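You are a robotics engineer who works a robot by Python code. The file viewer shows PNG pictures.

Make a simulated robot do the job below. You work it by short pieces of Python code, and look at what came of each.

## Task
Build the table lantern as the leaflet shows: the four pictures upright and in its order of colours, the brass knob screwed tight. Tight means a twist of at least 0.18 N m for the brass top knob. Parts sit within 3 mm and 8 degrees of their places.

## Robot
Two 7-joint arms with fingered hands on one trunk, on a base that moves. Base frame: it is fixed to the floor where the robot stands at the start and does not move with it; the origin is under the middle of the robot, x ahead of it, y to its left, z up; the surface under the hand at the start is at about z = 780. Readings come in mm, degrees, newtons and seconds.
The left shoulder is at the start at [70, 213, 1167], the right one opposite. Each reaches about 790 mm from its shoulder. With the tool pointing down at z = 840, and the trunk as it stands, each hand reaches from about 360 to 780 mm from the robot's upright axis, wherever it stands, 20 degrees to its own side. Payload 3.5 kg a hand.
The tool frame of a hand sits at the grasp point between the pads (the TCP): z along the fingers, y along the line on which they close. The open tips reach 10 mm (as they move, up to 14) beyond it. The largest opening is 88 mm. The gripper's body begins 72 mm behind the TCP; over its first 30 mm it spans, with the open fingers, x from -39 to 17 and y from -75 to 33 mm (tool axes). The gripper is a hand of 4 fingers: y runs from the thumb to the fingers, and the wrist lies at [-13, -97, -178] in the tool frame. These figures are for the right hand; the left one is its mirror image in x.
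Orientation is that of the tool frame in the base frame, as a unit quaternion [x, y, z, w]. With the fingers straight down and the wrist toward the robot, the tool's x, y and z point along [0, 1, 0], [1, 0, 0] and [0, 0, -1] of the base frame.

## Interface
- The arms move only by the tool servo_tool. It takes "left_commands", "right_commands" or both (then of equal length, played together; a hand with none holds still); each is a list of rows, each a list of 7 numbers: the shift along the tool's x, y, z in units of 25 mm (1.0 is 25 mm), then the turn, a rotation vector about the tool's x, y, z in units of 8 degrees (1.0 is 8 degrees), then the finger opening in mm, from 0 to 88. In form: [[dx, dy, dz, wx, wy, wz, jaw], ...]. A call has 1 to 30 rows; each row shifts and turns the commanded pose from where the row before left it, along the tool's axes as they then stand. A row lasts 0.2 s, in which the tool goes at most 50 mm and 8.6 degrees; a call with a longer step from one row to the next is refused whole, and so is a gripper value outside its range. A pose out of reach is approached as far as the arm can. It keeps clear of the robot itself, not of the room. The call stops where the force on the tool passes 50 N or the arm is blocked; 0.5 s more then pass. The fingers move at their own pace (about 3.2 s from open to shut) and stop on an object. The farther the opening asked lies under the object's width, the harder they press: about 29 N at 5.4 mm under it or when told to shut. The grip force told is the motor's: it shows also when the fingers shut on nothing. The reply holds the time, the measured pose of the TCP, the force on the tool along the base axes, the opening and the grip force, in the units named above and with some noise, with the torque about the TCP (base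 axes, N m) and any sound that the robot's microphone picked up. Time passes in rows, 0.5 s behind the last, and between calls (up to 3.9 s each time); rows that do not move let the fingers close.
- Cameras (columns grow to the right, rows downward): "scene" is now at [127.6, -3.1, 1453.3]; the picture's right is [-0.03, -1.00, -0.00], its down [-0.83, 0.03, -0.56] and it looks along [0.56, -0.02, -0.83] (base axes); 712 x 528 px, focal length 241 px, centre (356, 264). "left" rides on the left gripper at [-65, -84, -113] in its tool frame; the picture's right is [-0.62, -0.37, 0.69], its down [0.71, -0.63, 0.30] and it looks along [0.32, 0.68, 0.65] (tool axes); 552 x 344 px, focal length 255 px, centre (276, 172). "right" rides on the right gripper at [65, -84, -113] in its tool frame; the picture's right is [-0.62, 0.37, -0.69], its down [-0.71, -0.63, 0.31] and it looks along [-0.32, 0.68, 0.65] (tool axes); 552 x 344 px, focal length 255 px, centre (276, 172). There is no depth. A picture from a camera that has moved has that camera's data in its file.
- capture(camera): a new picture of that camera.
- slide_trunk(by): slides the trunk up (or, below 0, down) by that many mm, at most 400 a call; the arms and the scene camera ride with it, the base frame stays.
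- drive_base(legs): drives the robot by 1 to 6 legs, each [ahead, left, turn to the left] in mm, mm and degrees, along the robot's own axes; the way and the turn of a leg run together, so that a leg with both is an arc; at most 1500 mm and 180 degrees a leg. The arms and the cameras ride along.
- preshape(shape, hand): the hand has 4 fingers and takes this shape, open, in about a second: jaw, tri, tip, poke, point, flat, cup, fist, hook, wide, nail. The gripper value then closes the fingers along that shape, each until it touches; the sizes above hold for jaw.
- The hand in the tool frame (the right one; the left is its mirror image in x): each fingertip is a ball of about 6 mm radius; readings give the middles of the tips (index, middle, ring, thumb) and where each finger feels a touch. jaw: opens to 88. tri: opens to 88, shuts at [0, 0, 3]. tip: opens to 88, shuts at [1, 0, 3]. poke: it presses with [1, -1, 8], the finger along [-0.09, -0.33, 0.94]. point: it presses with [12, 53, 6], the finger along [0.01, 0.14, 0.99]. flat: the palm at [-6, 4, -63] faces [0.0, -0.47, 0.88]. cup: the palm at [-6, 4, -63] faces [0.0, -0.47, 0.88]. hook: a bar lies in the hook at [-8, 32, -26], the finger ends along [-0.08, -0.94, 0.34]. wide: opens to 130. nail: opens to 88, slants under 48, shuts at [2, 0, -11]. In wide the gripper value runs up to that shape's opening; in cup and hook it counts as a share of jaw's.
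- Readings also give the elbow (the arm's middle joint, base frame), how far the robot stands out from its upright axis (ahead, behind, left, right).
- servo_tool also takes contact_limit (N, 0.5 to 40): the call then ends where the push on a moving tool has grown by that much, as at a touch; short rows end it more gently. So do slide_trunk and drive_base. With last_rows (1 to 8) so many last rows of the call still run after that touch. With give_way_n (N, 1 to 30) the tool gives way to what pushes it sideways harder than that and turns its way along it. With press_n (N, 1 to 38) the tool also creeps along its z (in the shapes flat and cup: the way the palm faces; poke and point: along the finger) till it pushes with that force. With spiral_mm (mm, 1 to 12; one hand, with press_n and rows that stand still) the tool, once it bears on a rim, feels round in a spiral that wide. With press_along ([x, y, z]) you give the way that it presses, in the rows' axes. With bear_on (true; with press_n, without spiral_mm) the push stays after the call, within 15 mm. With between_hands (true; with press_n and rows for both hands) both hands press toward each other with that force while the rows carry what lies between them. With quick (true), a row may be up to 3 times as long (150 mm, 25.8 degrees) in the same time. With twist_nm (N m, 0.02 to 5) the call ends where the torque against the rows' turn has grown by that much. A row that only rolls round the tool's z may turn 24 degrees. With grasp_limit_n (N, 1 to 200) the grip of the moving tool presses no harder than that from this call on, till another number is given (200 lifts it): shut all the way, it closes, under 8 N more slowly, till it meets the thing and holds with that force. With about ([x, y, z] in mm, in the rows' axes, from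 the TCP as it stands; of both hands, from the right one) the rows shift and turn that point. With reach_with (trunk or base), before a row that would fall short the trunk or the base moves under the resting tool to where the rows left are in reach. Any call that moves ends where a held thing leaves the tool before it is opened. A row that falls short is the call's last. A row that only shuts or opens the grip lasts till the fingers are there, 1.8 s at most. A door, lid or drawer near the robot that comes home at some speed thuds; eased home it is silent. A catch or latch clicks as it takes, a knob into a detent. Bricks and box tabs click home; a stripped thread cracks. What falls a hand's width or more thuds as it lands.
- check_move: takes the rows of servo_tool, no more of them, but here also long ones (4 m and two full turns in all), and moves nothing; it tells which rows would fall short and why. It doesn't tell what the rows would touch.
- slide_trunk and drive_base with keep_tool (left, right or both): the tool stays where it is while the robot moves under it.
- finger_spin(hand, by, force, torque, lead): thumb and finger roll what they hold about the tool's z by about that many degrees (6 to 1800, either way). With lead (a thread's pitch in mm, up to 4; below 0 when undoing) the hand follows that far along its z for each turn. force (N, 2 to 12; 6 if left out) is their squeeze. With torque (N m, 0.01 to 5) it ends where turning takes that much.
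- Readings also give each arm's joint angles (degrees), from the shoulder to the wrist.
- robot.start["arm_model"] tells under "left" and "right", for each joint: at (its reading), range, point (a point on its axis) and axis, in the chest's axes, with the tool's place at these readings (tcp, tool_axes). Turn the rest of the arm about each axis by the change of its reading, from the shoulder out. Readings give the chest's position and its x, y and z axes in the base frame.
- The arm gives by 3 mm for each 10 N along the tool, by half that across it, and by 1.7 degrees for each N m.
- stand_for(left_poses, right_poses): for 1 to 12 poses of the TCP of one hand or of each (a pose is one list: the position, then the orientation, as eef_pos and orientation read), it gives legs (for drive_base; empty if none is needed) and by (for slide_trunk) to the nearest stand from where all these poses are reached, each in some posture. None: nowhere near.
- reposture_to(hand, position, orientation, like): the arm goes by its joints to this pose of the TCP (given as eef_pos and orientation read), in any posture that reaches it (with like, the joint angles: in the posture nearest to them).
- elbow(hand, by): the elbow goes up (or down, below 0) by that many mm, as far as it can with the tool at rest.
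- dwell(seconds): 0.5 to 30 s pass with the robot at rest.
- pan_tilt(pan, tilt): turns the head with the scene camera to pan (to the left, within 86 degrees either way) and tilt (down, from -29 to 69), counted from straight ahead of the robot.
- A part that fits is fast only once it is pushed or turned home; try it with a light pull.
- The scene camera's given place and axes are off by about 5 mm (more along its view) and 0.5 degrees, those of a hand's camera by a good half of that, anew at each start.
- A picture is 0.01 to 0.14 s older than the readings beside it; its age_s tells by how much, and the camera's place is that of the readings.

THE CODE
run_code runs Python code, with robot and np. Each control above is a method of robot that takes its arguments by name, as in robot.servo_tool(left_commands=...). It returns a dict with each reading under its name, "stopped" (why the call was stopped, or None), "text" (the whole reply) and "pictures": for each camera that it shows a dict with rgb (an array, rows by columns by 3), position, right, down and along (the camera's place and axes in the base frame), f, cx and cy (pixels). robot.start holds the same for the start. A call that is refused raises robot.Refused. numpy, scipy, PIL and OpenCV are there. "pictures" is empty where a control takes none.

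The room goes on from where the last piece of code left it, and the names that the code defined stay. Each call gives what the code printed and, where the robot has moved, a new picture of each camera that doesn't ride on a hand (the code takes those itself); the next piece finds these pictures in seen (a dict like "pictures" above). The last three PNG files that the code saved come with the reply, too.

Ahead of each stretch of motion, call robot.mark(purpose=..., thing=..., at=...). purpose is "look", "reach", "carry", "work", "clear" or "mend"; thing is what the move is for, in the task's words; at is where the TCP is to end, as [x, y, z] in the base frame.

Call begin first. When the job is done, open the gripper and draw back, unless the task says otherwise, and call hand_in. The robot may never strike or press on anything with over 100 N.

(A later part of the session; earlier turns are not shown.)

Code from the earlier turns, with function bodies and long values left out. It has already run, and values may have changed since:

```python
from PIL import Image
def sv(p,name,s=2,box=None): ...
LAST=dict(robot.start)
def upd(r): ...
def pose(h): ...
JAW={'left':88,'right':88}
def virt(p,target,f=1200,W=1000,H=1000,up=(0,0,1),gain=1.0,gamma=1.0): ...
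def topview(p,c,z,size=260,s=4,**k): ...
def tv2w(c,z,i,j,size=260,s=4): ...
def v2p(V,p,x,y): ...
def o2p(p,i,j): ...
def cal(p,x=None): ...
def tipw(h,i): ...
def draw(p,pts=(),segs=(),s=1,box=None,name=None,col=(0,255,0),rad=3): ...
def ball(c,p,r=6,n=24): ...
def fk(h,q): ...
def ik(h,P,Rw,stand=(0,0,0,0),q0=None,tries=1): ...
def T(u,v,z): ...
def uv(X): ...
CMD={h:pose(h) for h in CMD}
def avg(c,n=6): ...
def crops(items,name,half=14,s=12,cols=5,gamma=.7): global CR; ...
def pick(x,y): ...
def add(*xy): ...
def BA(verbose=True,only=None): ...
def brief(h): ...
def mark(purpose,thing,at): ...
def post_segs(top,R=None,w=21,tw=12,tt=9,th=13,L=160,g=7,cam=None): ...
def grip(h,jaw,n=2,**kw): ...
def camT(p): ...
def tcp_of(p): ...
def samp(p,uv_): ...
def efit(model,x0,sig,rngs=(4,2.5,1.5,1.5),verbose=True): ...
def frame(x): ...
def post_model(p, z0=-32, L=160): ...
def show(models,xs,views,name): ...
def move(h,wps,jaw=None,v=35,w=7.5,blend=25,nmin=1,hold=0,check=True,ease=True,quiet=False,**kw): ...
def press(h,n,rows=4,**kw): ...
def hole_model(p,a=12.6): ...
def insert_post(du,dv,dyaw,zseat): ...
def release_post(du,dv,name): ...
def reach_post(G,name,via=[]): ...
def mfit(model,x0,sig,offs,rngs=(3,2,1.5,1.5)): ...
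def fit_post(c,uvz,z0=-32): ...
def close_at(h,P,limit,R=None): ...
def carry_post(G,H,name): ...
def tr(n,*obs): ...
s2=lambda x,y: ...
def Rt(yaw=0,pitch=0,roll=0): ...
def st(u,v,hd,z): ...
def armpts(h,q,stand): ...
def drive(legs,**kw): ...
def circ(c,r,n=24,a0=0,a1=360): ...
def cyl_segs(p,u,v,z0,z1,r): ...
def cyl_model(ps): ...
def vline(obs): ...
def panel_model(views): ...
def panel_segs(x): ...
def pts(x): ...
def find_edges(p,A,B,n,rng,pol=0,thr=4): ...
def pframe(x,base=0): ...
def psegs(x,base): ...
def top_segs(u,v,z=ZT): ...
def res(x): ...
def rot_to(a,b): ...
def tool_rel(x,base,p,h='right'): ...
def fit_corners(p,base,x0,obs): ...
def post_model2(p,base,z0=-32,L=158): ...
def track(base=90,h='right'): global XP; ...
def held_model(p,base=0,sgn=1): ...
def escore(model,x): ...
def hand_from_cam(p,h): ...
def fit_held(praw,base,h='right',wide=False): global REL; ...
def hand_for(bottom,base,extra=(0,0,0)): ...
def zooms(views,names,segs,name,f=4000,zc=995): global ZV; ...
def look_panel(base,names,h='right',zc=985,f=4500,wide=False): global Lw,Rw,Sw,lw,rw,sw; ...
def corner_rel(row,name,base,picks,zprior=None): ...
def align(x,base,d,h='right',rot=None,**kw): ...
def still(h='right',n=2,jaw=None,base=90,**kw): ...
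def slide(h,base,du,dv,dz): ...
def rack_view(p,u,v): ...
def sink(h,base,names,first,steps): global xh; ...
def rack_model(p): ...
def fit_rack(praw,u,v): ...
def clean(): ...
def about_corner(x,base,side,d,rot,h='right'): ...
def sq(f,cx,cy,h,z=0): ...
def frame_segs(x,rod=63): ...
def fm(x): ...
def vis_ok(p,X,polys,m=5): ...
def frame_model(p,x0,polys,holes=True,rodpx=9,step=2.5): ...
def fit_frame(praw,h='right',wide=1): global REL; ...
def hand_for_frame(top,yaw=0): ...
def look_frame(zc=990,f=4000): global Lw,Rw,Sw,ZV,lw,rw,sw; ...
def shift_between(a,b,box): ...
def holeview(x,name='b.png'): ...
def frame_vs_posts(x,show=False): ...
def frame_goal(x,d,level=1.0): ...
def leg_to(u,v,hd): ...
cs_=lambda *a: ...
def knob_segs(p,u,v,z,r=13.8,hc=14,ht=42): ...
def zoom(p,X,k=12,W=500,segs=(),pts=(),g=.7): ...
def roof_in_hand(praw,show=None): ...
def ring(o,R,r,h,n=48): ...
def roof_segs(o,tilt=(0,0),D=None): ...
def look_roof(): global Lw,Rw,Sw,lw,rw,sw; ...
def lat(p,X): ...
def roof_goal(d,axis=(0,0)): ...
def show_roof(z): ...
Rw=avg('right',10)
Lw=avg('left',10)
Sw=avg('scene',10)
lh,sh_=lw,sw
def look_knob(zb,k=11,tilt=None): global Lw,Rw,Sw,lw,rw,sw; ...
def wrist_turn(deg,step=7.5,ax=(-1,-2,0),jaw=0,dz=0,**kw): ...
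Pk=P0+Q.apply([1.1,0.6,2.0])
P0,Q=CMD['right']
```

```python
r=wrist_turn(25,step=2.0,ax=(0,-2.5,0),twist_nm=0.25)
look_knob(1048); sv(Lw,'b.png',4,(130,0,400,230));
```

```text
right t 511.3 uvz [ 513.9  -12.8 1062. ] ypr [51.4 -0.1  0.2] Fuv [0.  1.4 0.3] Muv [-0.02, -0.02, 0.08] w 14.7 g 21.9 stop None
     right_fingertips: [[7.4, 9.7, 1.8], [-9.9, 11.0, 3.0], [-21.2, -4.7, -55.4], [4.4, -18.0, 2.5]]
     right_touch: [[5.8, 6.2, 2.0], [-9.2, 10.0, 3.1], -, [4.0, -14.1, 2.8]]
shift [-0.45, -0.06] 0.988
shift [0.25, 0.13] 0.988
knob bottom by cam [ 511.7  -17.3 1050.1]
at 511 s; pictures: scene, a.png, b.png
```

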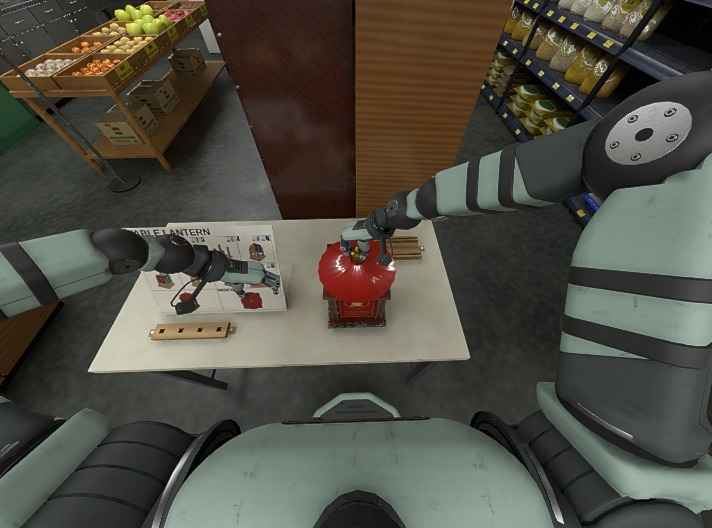

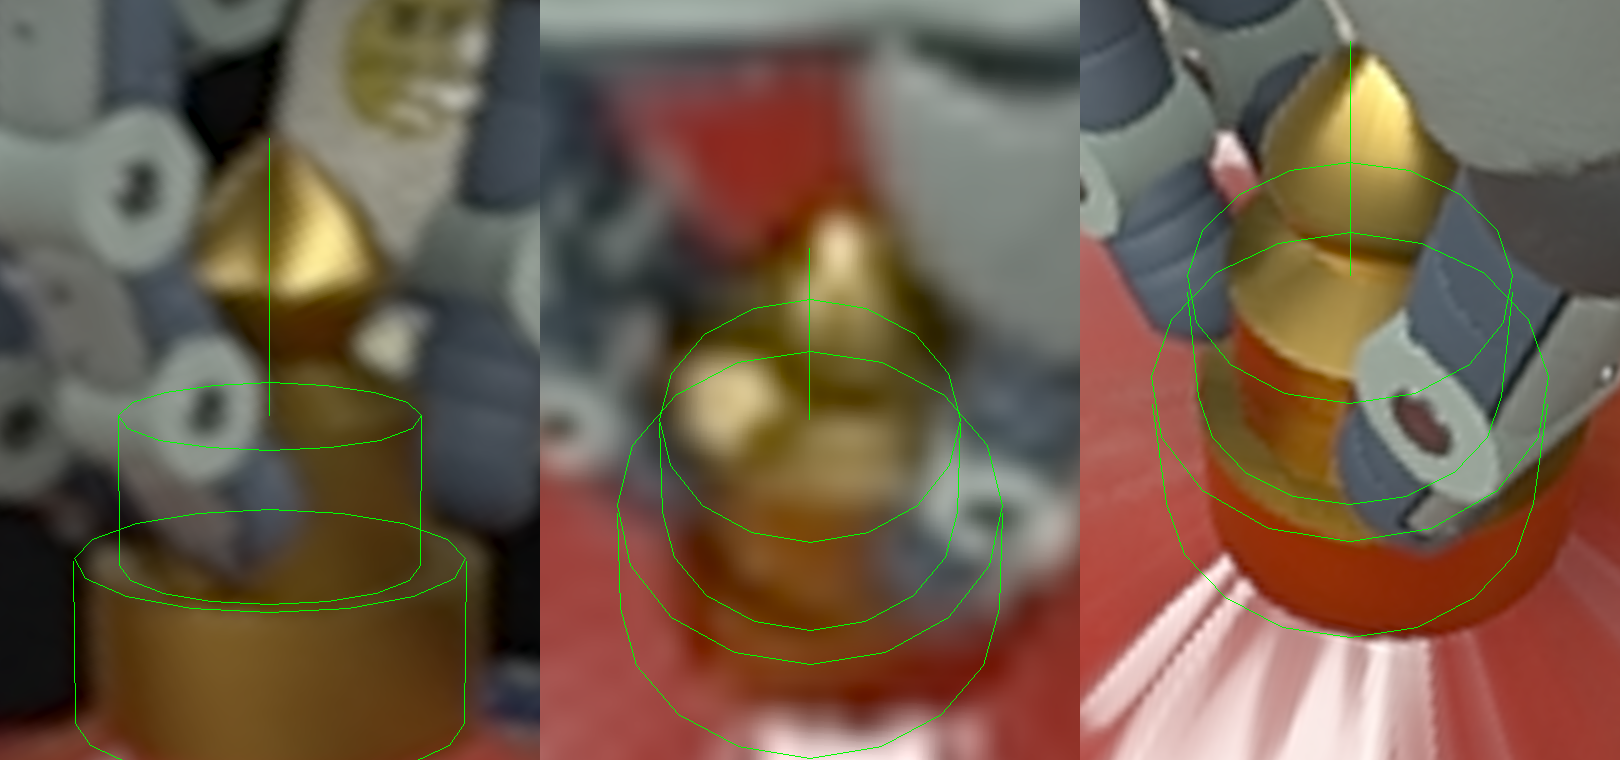

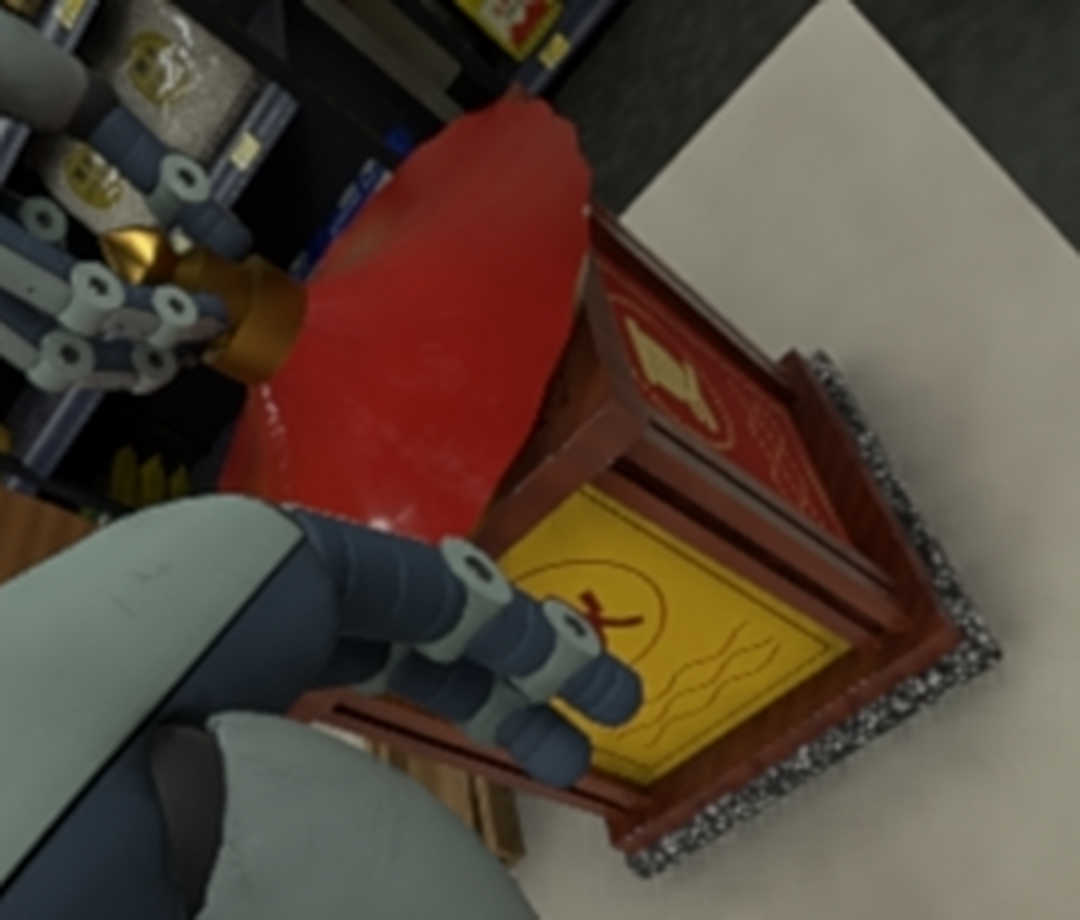

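```python
r=wrist_turn(18,step=3.0,ax=(-3.3,-4.5,0),twist_nm=0.18)
look_knob(1048); sv(Lw,'b.png',4,(130,0,400,230));
```

```text
right t 513.0 uvz [ 513.7  -14.6 1062.7] ypr [33.4  0.2  0.1] Fuv [-0.5  1.1  1.2] Muv [0.01, -0.04, 0.16] w 15.7 g 21.8 stop None
     right_fingertips: [[8.2, 8.3, 2.0], [-8.8, 15.1, 2.4], [-21.2, -4.7, -55.4], [-2.8, -17.9, 1.5]]
     right_touch: [[5.2, 4.9, 1.8], [-8.7, 11.8, 3.3], -, [-3.4, -13.6, 1.8]]
shift [-0.76, -0.15] 0.982
shift [0.34, 0.03] 0.988
knob bottom by cam [ 510.8  -14.9 1049.7]
at 513 s; pictures: scene, a.png, b.png
```

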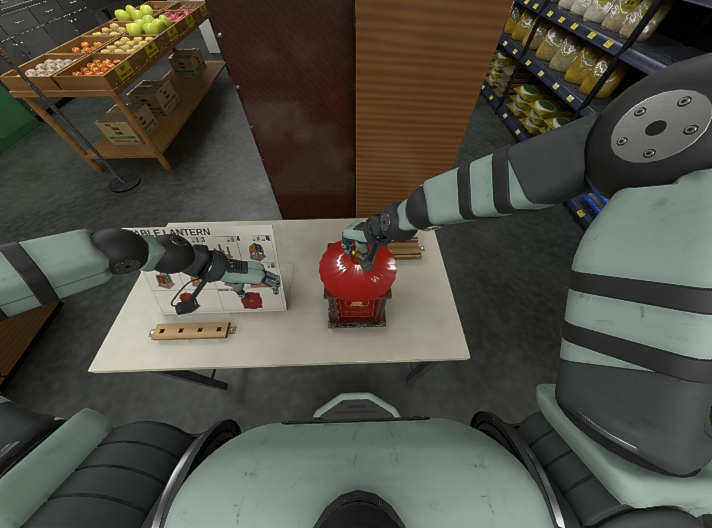

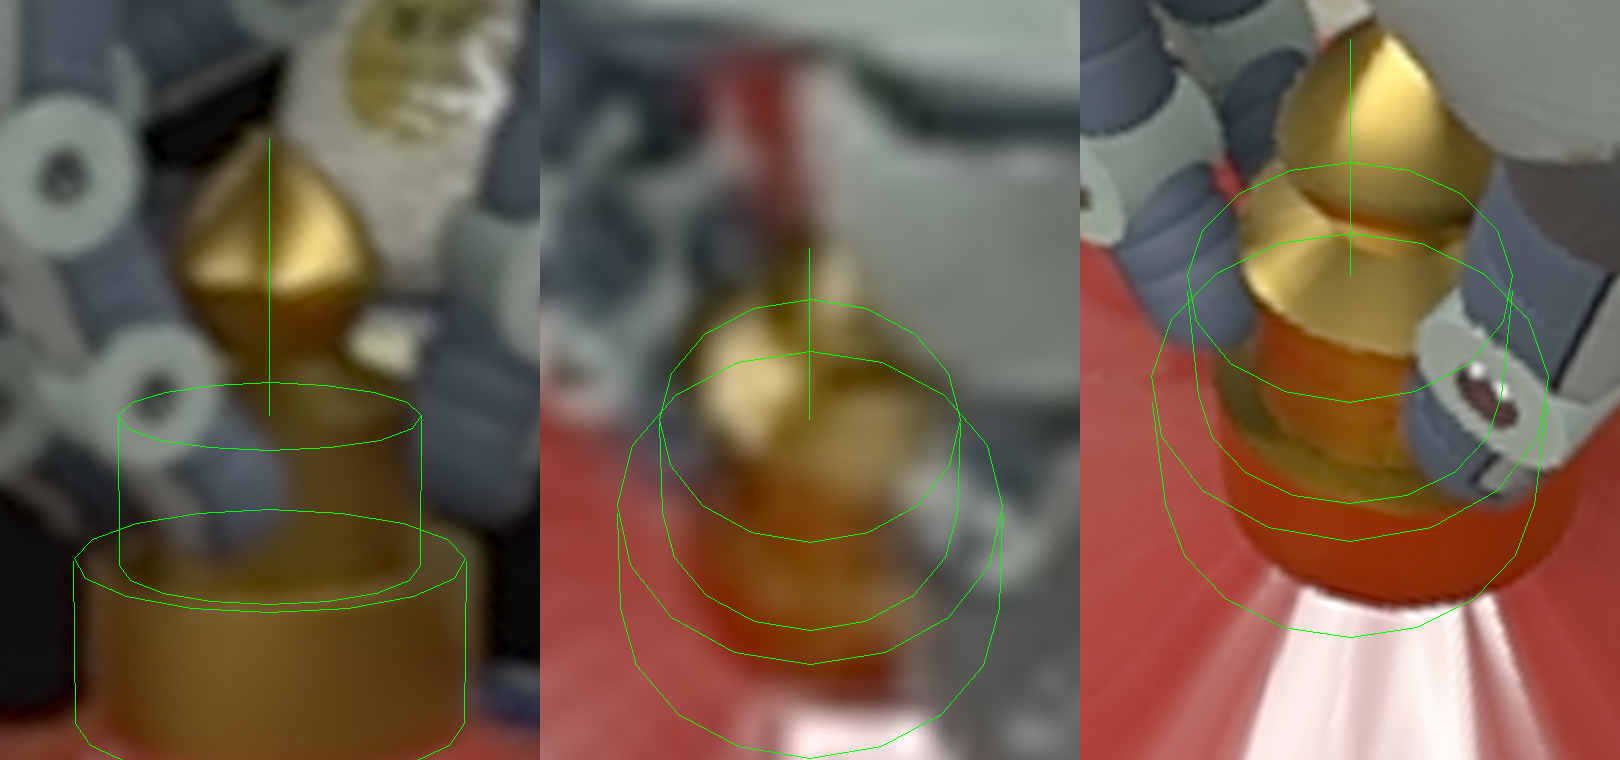

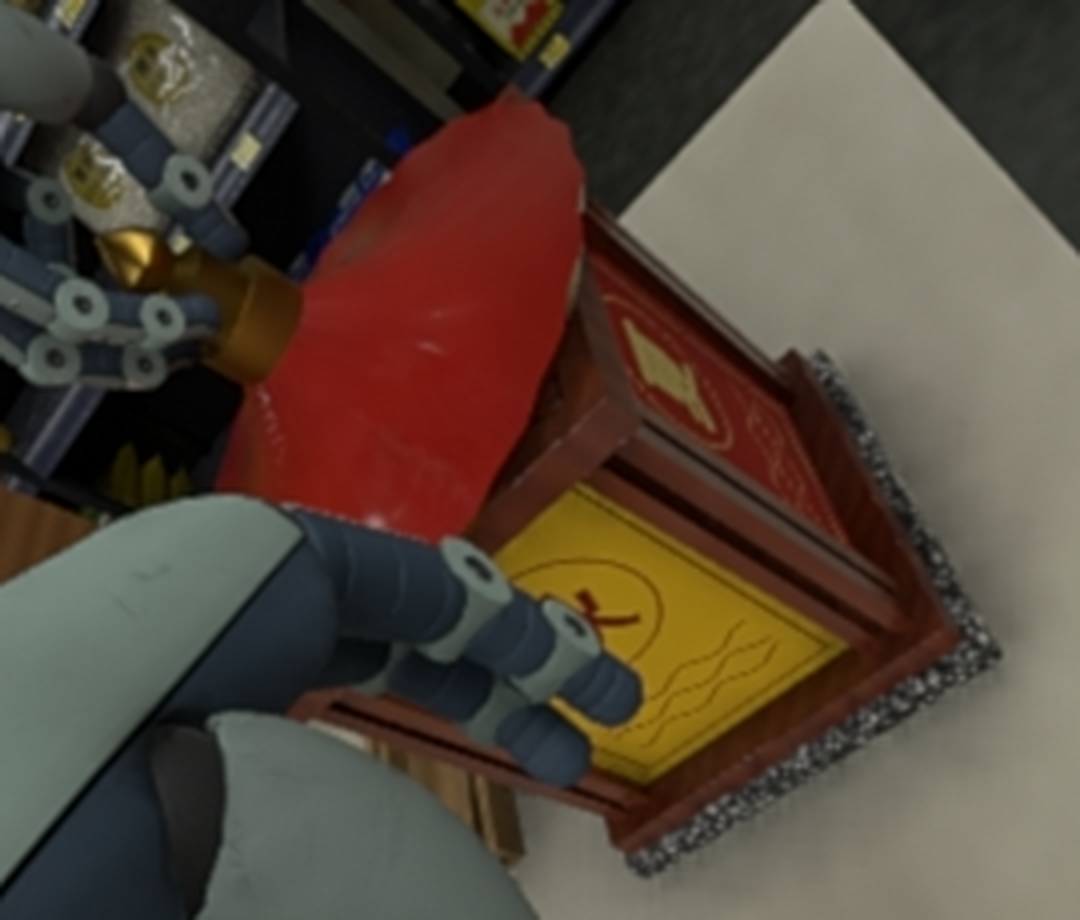

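```python
rows=[[0.5/25,0,0,0,0,3/8,0]]*4
r=upd(robot.servo_tool(right_commands=rows,about=[-5,-2.5,0],twist_nm=0.12)); CMD['right']=pose('right'); brief('right')
look_knob(1048); sv(Lw,'b.png',4,(130,0,400,230));
ms=[robot.capture(camera='scene') for i in range(6)]; print([m.get('right_moment') for m in ms], ms[0]['text'][:300])
```

```text
right t 514.3 uvz [ 513.4  -11.2 1061.8] ypr [25.7  0.1  0.3] Fuv [-1.   1.1 -0.7] Muv [0.14, 0.01, 0.15] w 14.9 g 21.8 stop stopped in row 4 (right hand): the torque grew by the amount asked; the commanded pose is now the measured one
     right_fingertips: [[5.6, 4.4, 0.7], [-6.1, 14.7, 3.3], [-21.2, -4.7, -55.4], [-3.8, -17.4, 1.9]]
     right_touch: [[3.1, 3.9, 3.8], [-6.6, 13.5, 3.6], -, [-4.5, -13.4, 2.1]]
     stopped in row 4 (right hand): the torque grew by the amount asked; the commanded pose is now the measured one
shift [-0.88, 0.27] 0.973
shift [0.27, 0.02] 0.989
knob bottom by cam [ 510.7  -13.9 1048.6]
[None, None, None, None, None, None] taken
at 514 s; pictures: scene, a.png, b.png
```

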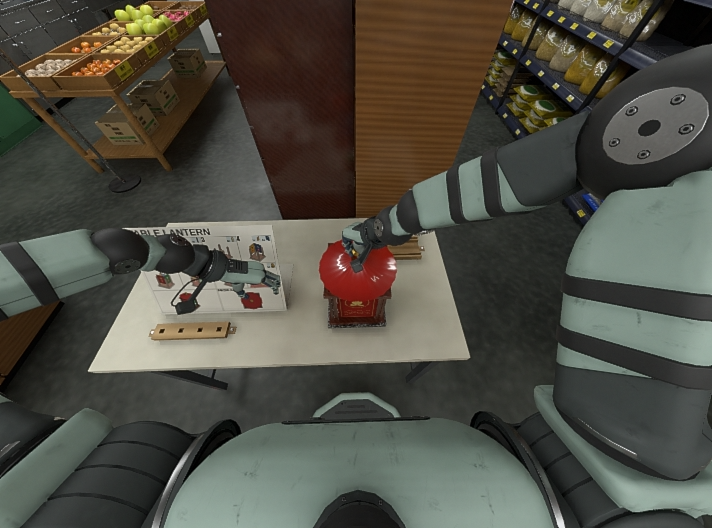

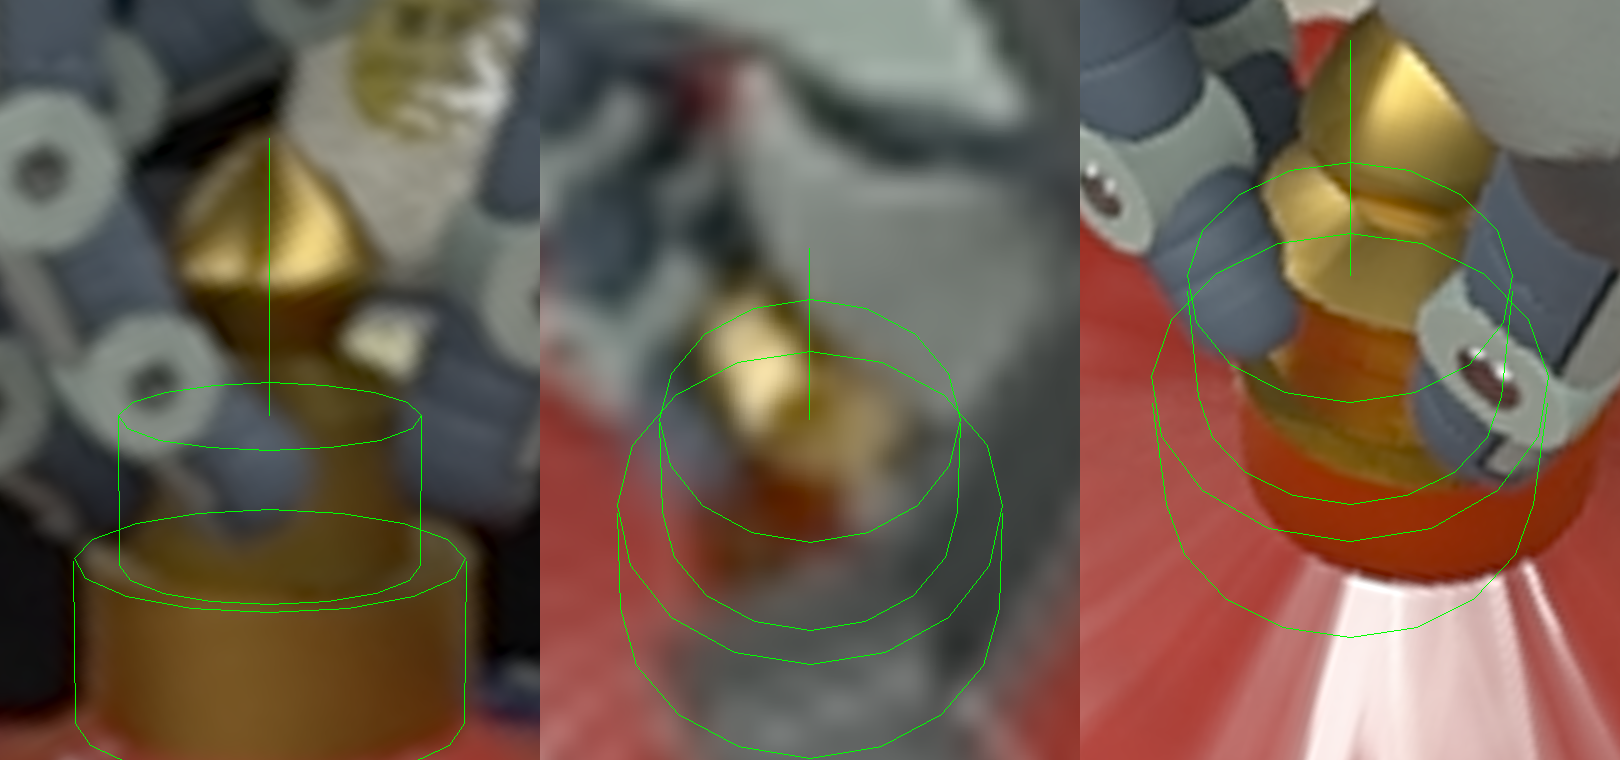

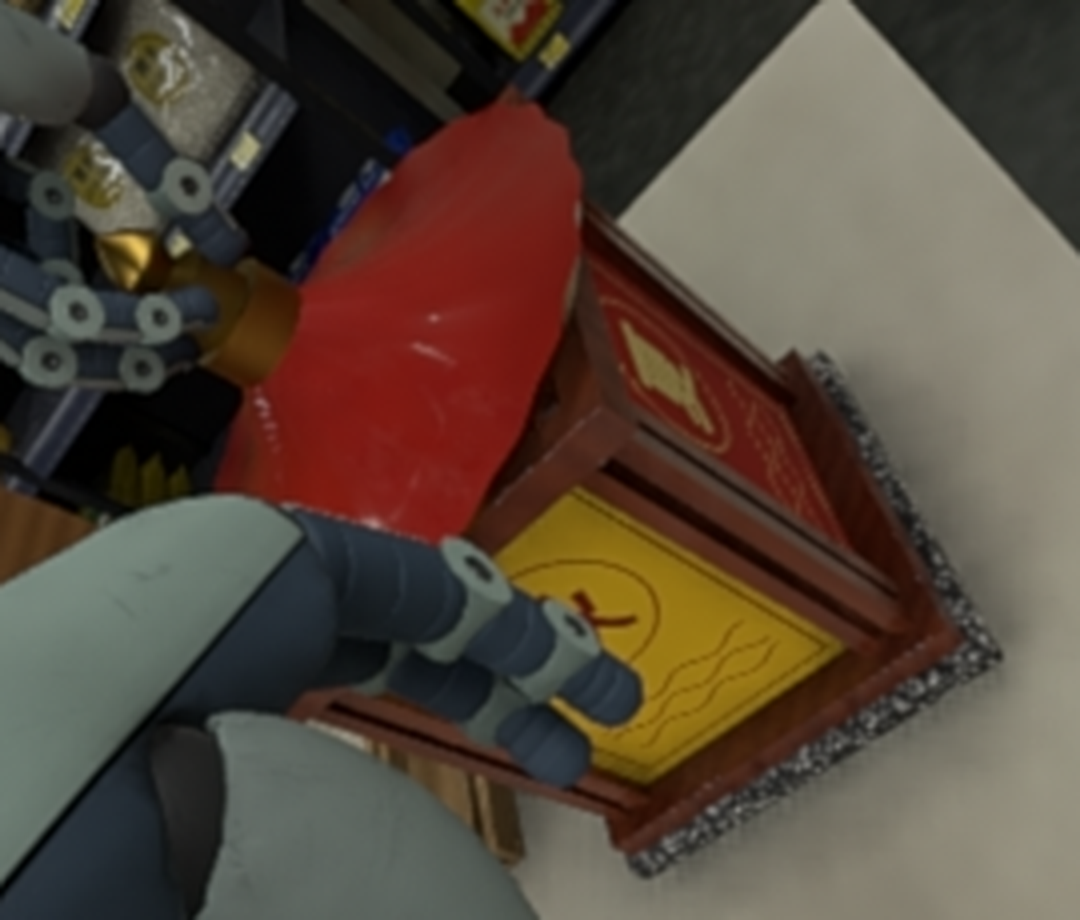

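```python
grip('right',38,1)
CMD['right']=pose('right'); P0,Q=CMD['right']
r=move('right',[(T(516.3,-14.5,1060.8),Rt(75))],w=7.5)
look_knob(1048); sv(Lw,'b.png',4,(130,0,400,230));
```

```text
right t 516.0 uvz [ 513.8  -10.9 1061.5] ypr [25.4 -0.   0.3] Fuv [-0.   0.1 -0.4] Muv [0.04, 0.02, 0.0] w 38.3 g 0.1 stop None
     right_mean force: [-0.64, 0.42, -0.24]
     right_fingertips: [[7.0, 25.6, 3.0], [-6.8, 24.2, 4.2], [-20.1, -6.2, -46.8], [0.0, -25.7, 3.4]]
right t 517.8 uvz [ 516.9  -15.4 1060.6] ypr [64.1  0.1 -0.2] Fuv [-1.1 -0.2 -0.5] Muv [-0.02, 0.01, -0.01] w 38.1 g 0.0 stop None
     right_fingertips: [[7.0, 25.6, 3.0], [-7.4, 24.0, 3.8], [-20.8, -5.8, -46.4], [0.0, -25.7, 3.4]]
shift [-0.46, -0.25] 0.991
shift [0.26, 0.08] 0.989
knob bottom by cam [ 515.2  -17.9 1049. ]
at 518 s; pictures: scene, a.png, b.png
```

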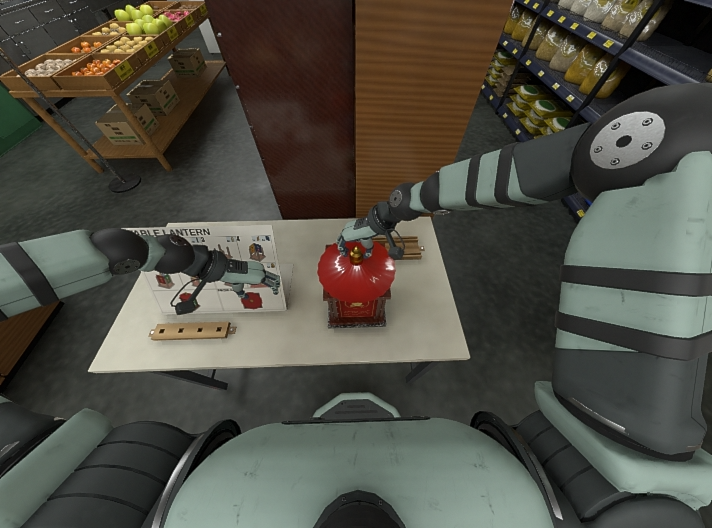

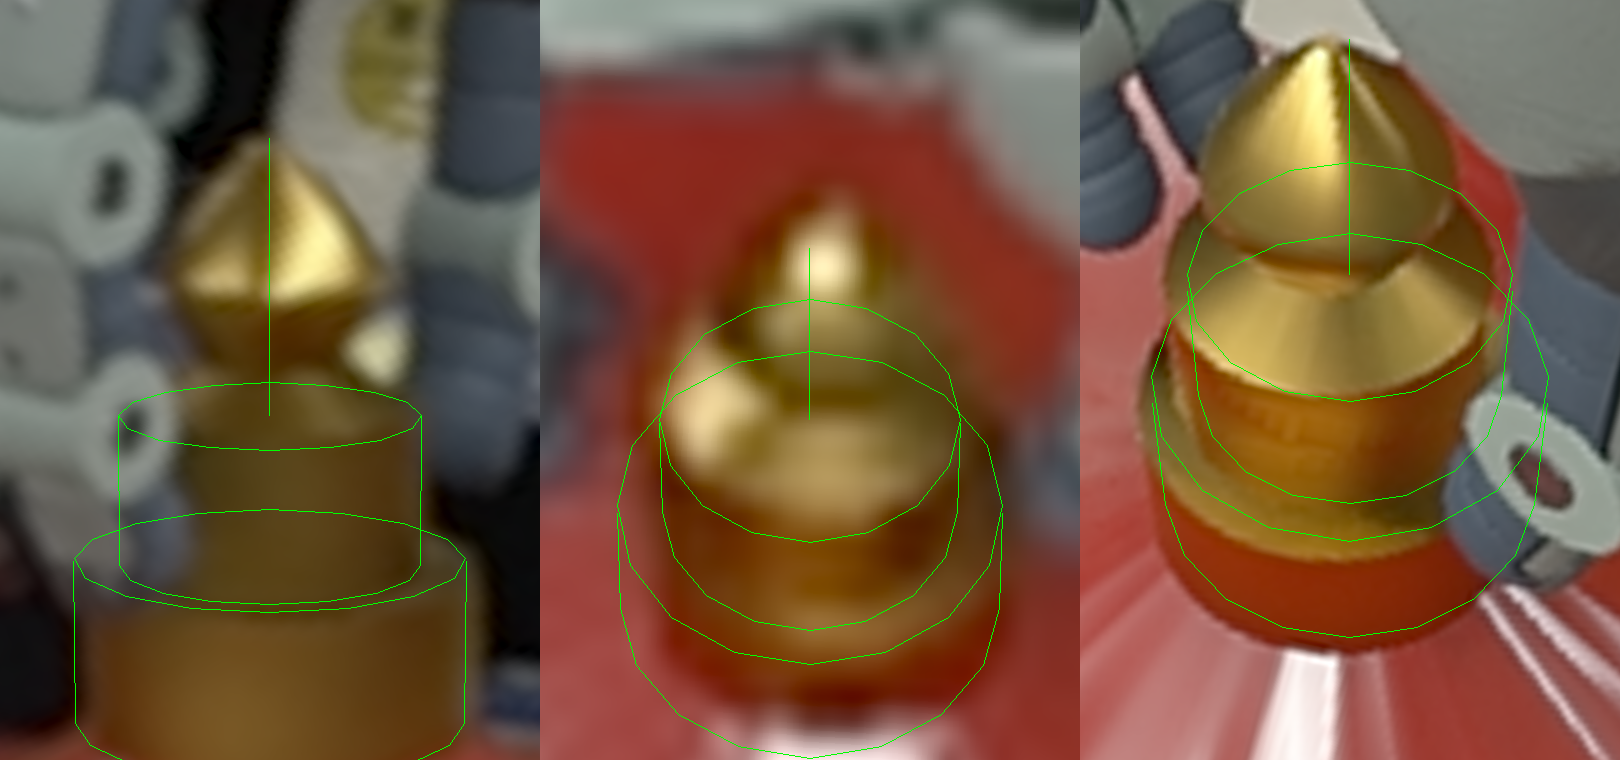

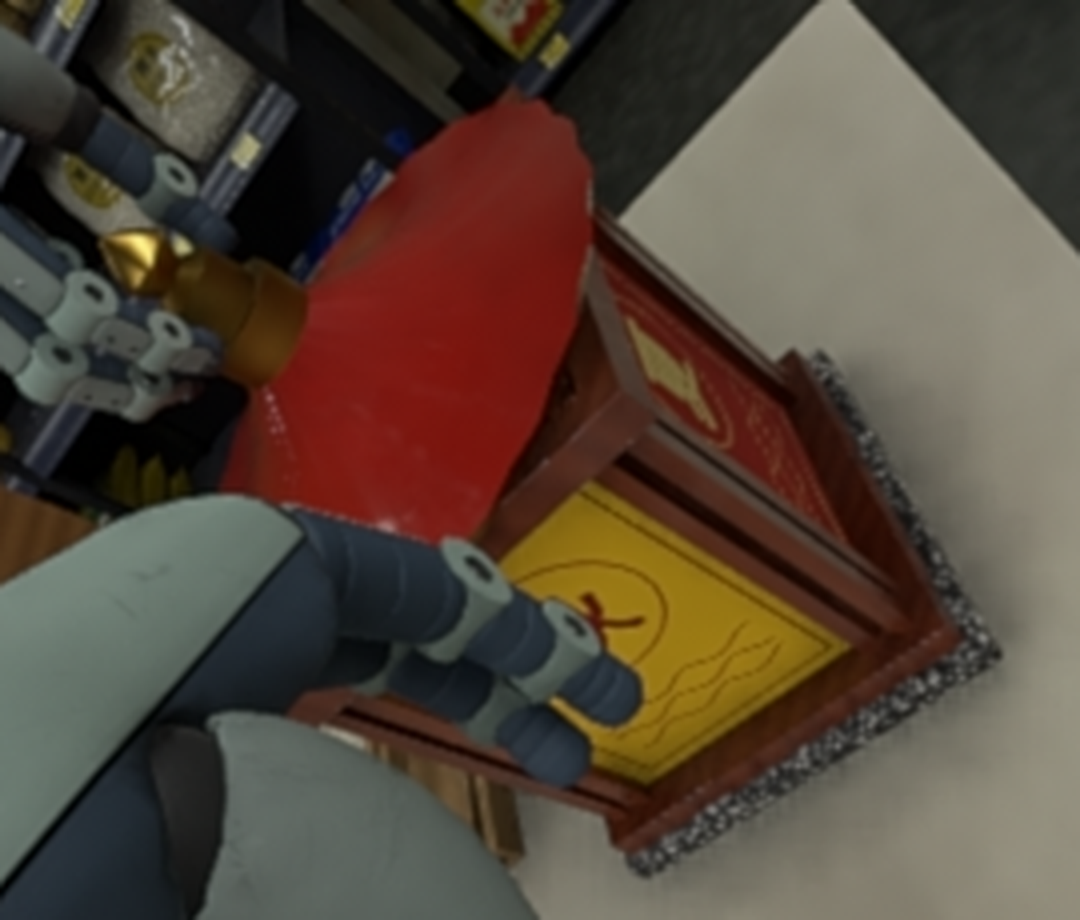

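```python
P0,Q=CMD['right']; Lb_,Rb_=Lw,Rw
close_at('right',P0+Q.apply([0.3,0.9,0]),24)
r=wrist_turn(36,step=3.0,ax=(0,-2.5,0),twist_nm=0.26)
look_knob(1048); sv(Lw,'b.png',4,(130,0,400,230));
```

```text
right t 519.8 uvz [ 516.   -13.9 1061.7] ypr [64.   0.  -0.1] Fuv [ 0.4 -0.8 -0.2] Muv [0.05, -0.01, 0.0] w 16.9 g 24.2 stop None
     right_mean force: [0.08, -0.65, -0.01]
     right_fingertips: [[5.1, 14.8, 3.9], [-7.8, 14.3, 2.8], [-21.5, -6.4, -51.6], [-0.2, -16.5, 1.8]]
     right_touch: [[6.1, 12.2, 2.6], [-4.6, 11.9, 4.9], -, [0.5, -13.6, 1.5]]
right t 522.3 uvz [ 516.7  -15.4 1060.2] ypr [44.1  0.3 -0. ] Fuv [-1.3 -0.8  0.5] Muv [0.06, 0.03, 0.27] w 15.4 g 24.2 stop stopped in row 8 (right hand): the torque grew by the amount asked; the commanded pose is now the measured one
     right_fingertips: [[6.9, 13.2, 3.0], [-8.5, 14.0, 3.8], [-21.6, -2.6, -55.1], [-5.5, -16.5, 2.5]]
     right_touch: [[5.9, 11.0, 3.5], [-8.0, 11.8, 2.8], -, [-4.5, -13.4, 1.8]]
     stopped in row 8 (right hand): the torque grew by the amount asked; the commanded pose is now the measured one
shift [-0.96, 0.31] 0.972
shift [0.17, -0.02] 0.992
knob bottom by cam [ 514.1  -18.1 1048.3]
at 522 s; pictures: scene, a.png, b.png
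```

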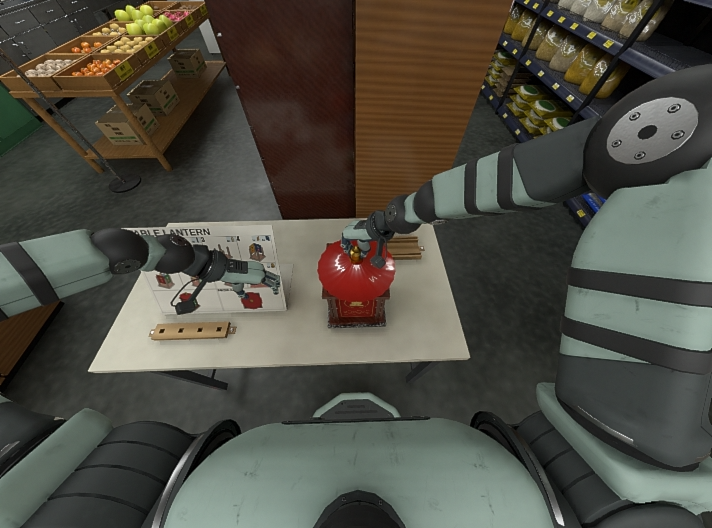

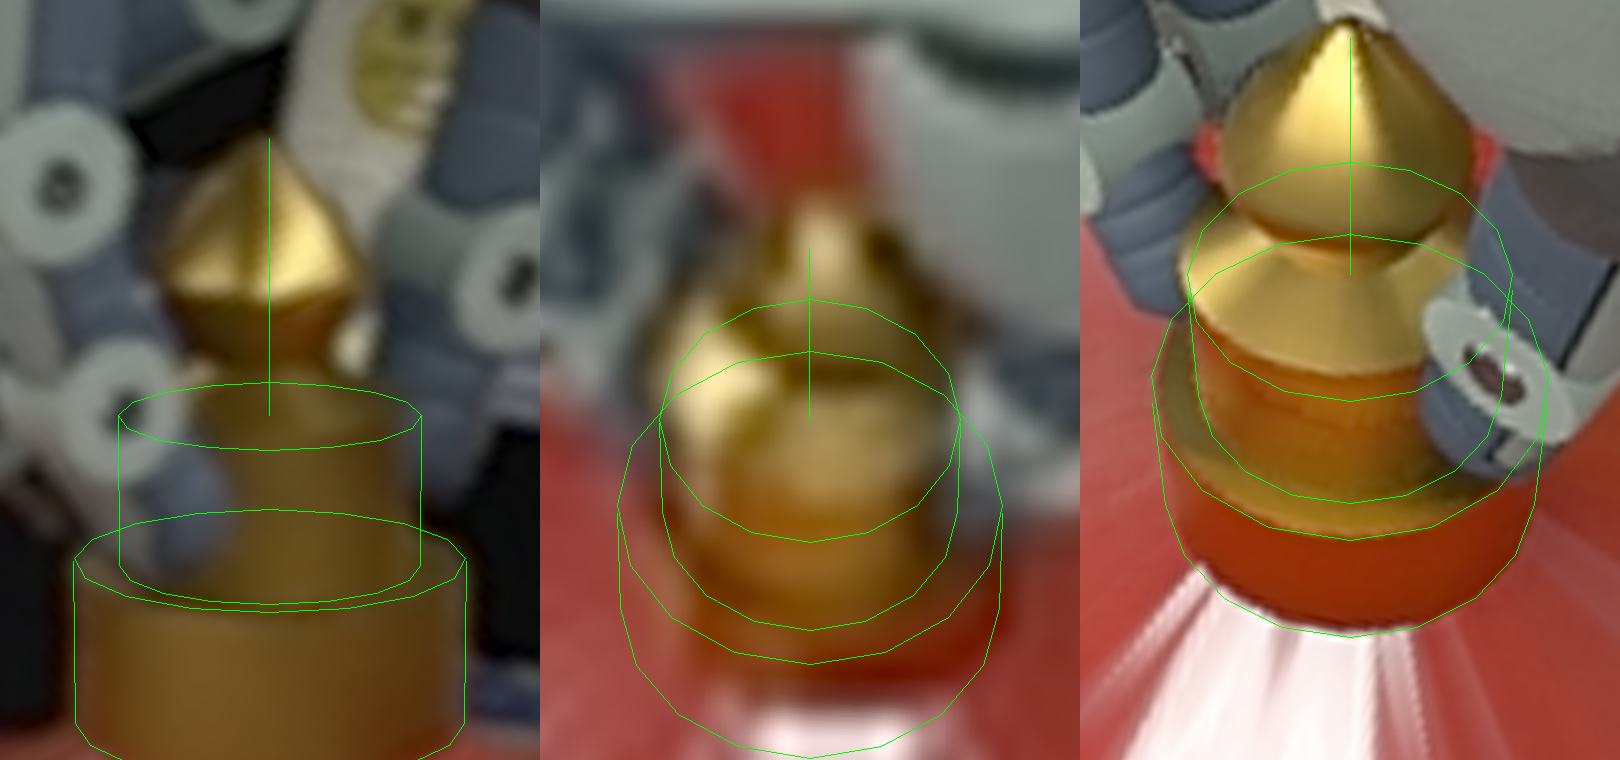

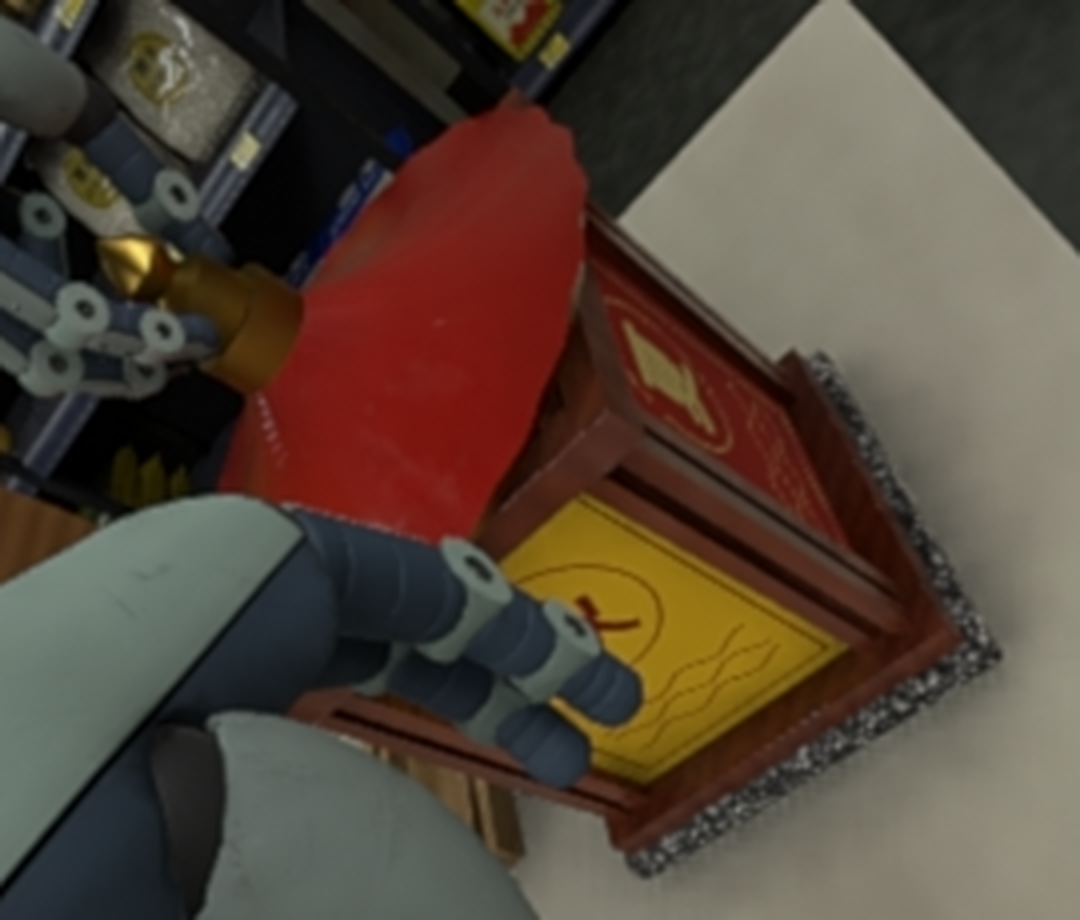

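```python
mark('clear','brass knob',T(470,-260,1110))
grip('right',50,1)
CMD['right']=pose('right'); P0,Q=CMD['right']
r=move('right',[(P0+[0,0,70],None),(T(480,-270,1120),Rt(62))],v=28,blend=22)
Rw=avg('right',10); Lw=avg('left',10); Sw=avg('scene',10); rw,lw,sw=cal(Rw),cal(Lw),cal(Sw)
def V_(p,f,W=800,H=900): return np.array(draw(virt(p,T(515,-15,925),f=f,W=W,H=H,gamma=.65)))
Image.fromarray(np.hstack([V_(lw,1050),V_(rw,1200)])).save('a.png')
Image.fromarray(np.hstack([V_(sh_,2100,800,800),V_(sw,2100,800,800)])).save('b.png')
for nm,ref,p,boxes in (('left',lh,lw,{'base':(335,85,390,215),'frame corner':(262,85,300,122),'collar':(186,74,212,100),'yellow top':(268,118,300,145)}),('scene',sh_,sw,{'base':(322,320,392,334),'frameL':(316,291,330,304),'frameR':(381,290,395,303)})):
    for k,b in boxes.items(): s,cc=shift_between(ref,p,b); print(nm,k,np.round(s,2).tolist(),cc)
```

```text
right t 524.0 uvz [ 517.   -15.2 1060.2] ypr [43.7  0.4 -0.1] Fuv [1.3 0.3 0.5] Muv [-0.01, -0.04, 0.02] w 49.5 g 0.0 stop None
     right_mean force: [-0.32, -0.16, 0.48]
     right_fingertips: [[7.2, 31.3, 3.9], [-7.6, 30.9, 2.8], [-21.0, -6.0, -47.6], [0.0, -32.0, 2.2]]
right t 528.0 uvz [ 479.  -270.8 1121. ] ypr [50.6  0.2  0.1] Fuv [0.6 1.  0.2] Muv [0.02, 0.0, 0.01] w 50.0 g 0.0 stop None
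     right_fingertips: [[7.2, 31.3, 3.9], [-7.6, 30.9, 2.8], [-21.0, -6.0, -47.6], [-0.1, -31.6, 2.8]]
left base [-0.18, 0.08] 0.996
left frame corner [-0.59, 0.44] 0.949
left collar [-0.38, 0.47] 0.885
left yellow top [-0.68, 0.82] 0.994
scene base [-0.01, 0.01] 0.999
scene frameL [-0.25, -0.59] 0.993
scene frameR [-0.32, 0.4] 0.983
at 528 s; pictures: scene, a.png, b.png
```

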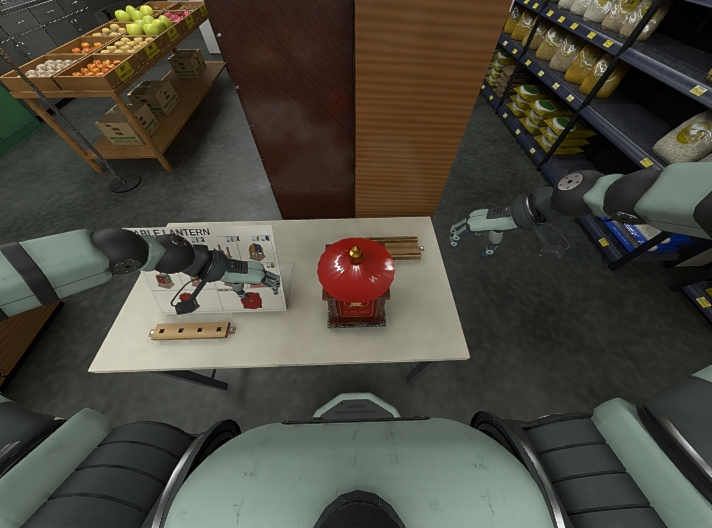

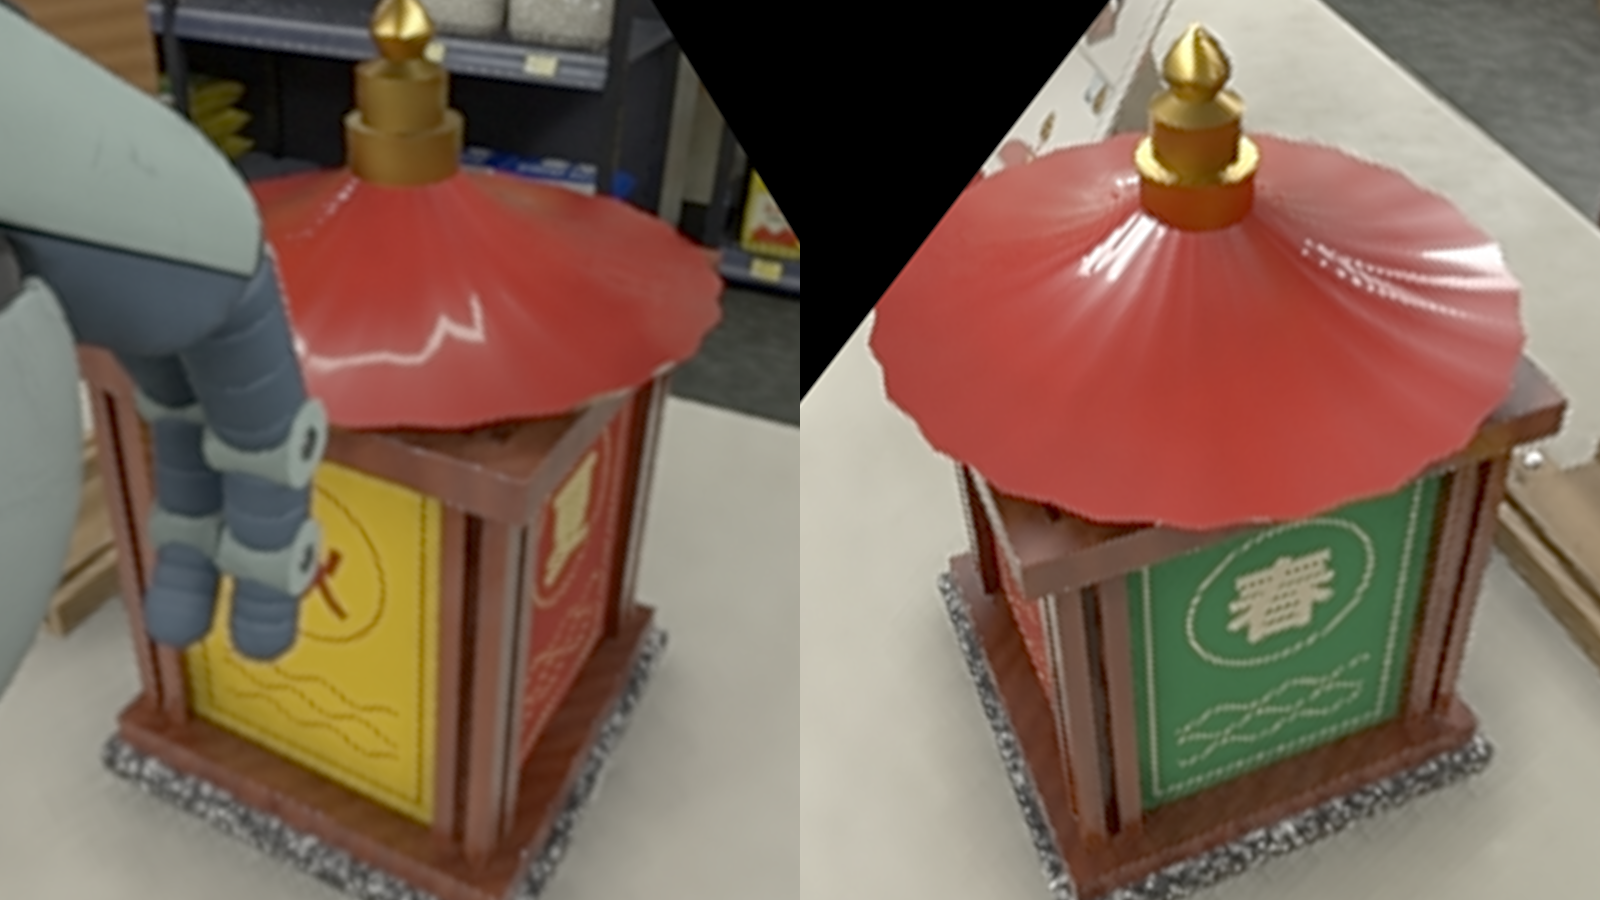

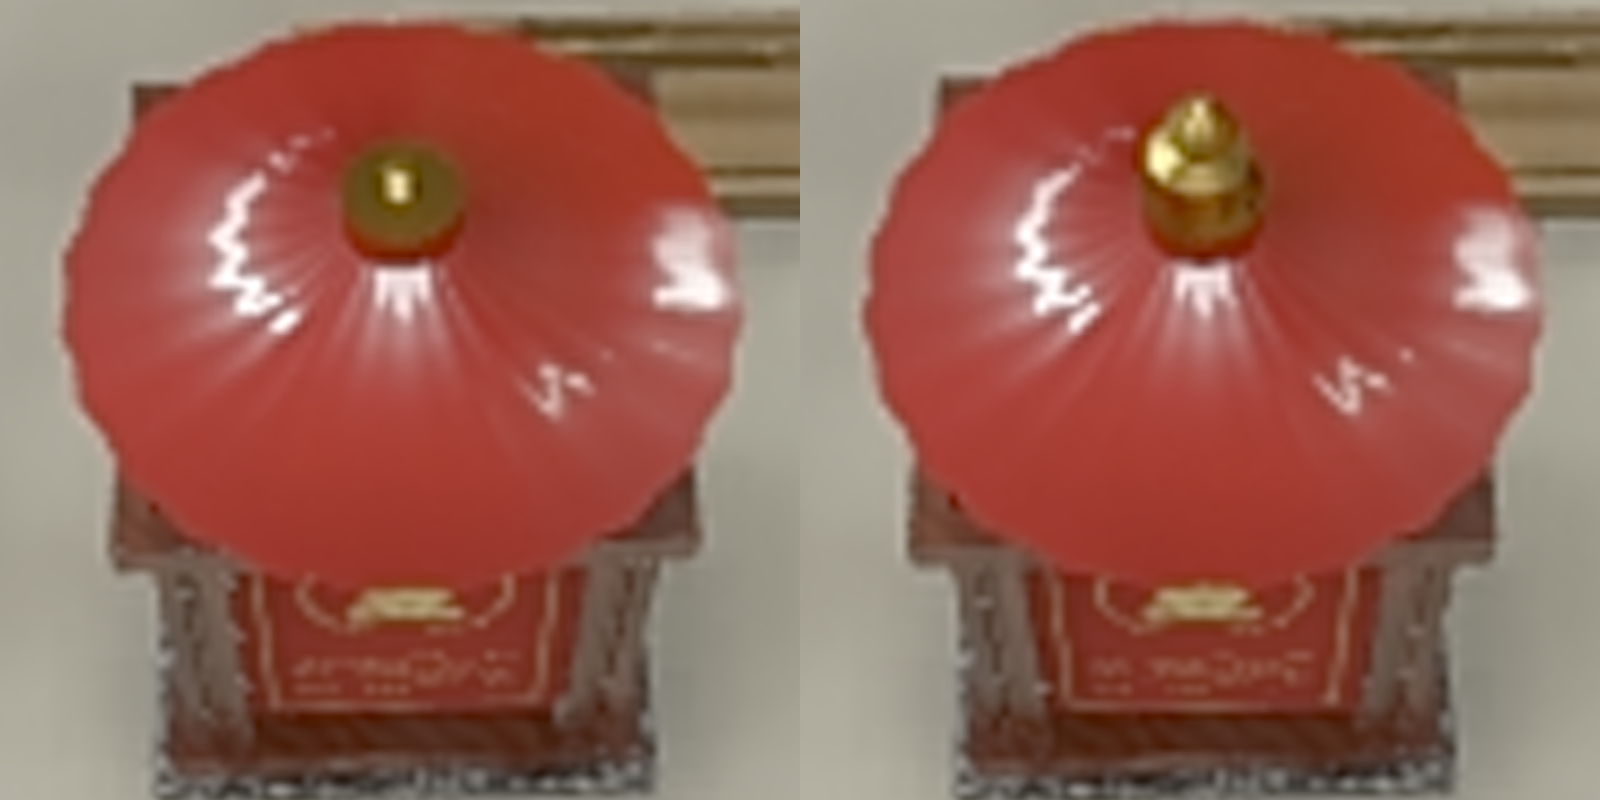

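Request:
hand_in()

```text
Handed in.
```

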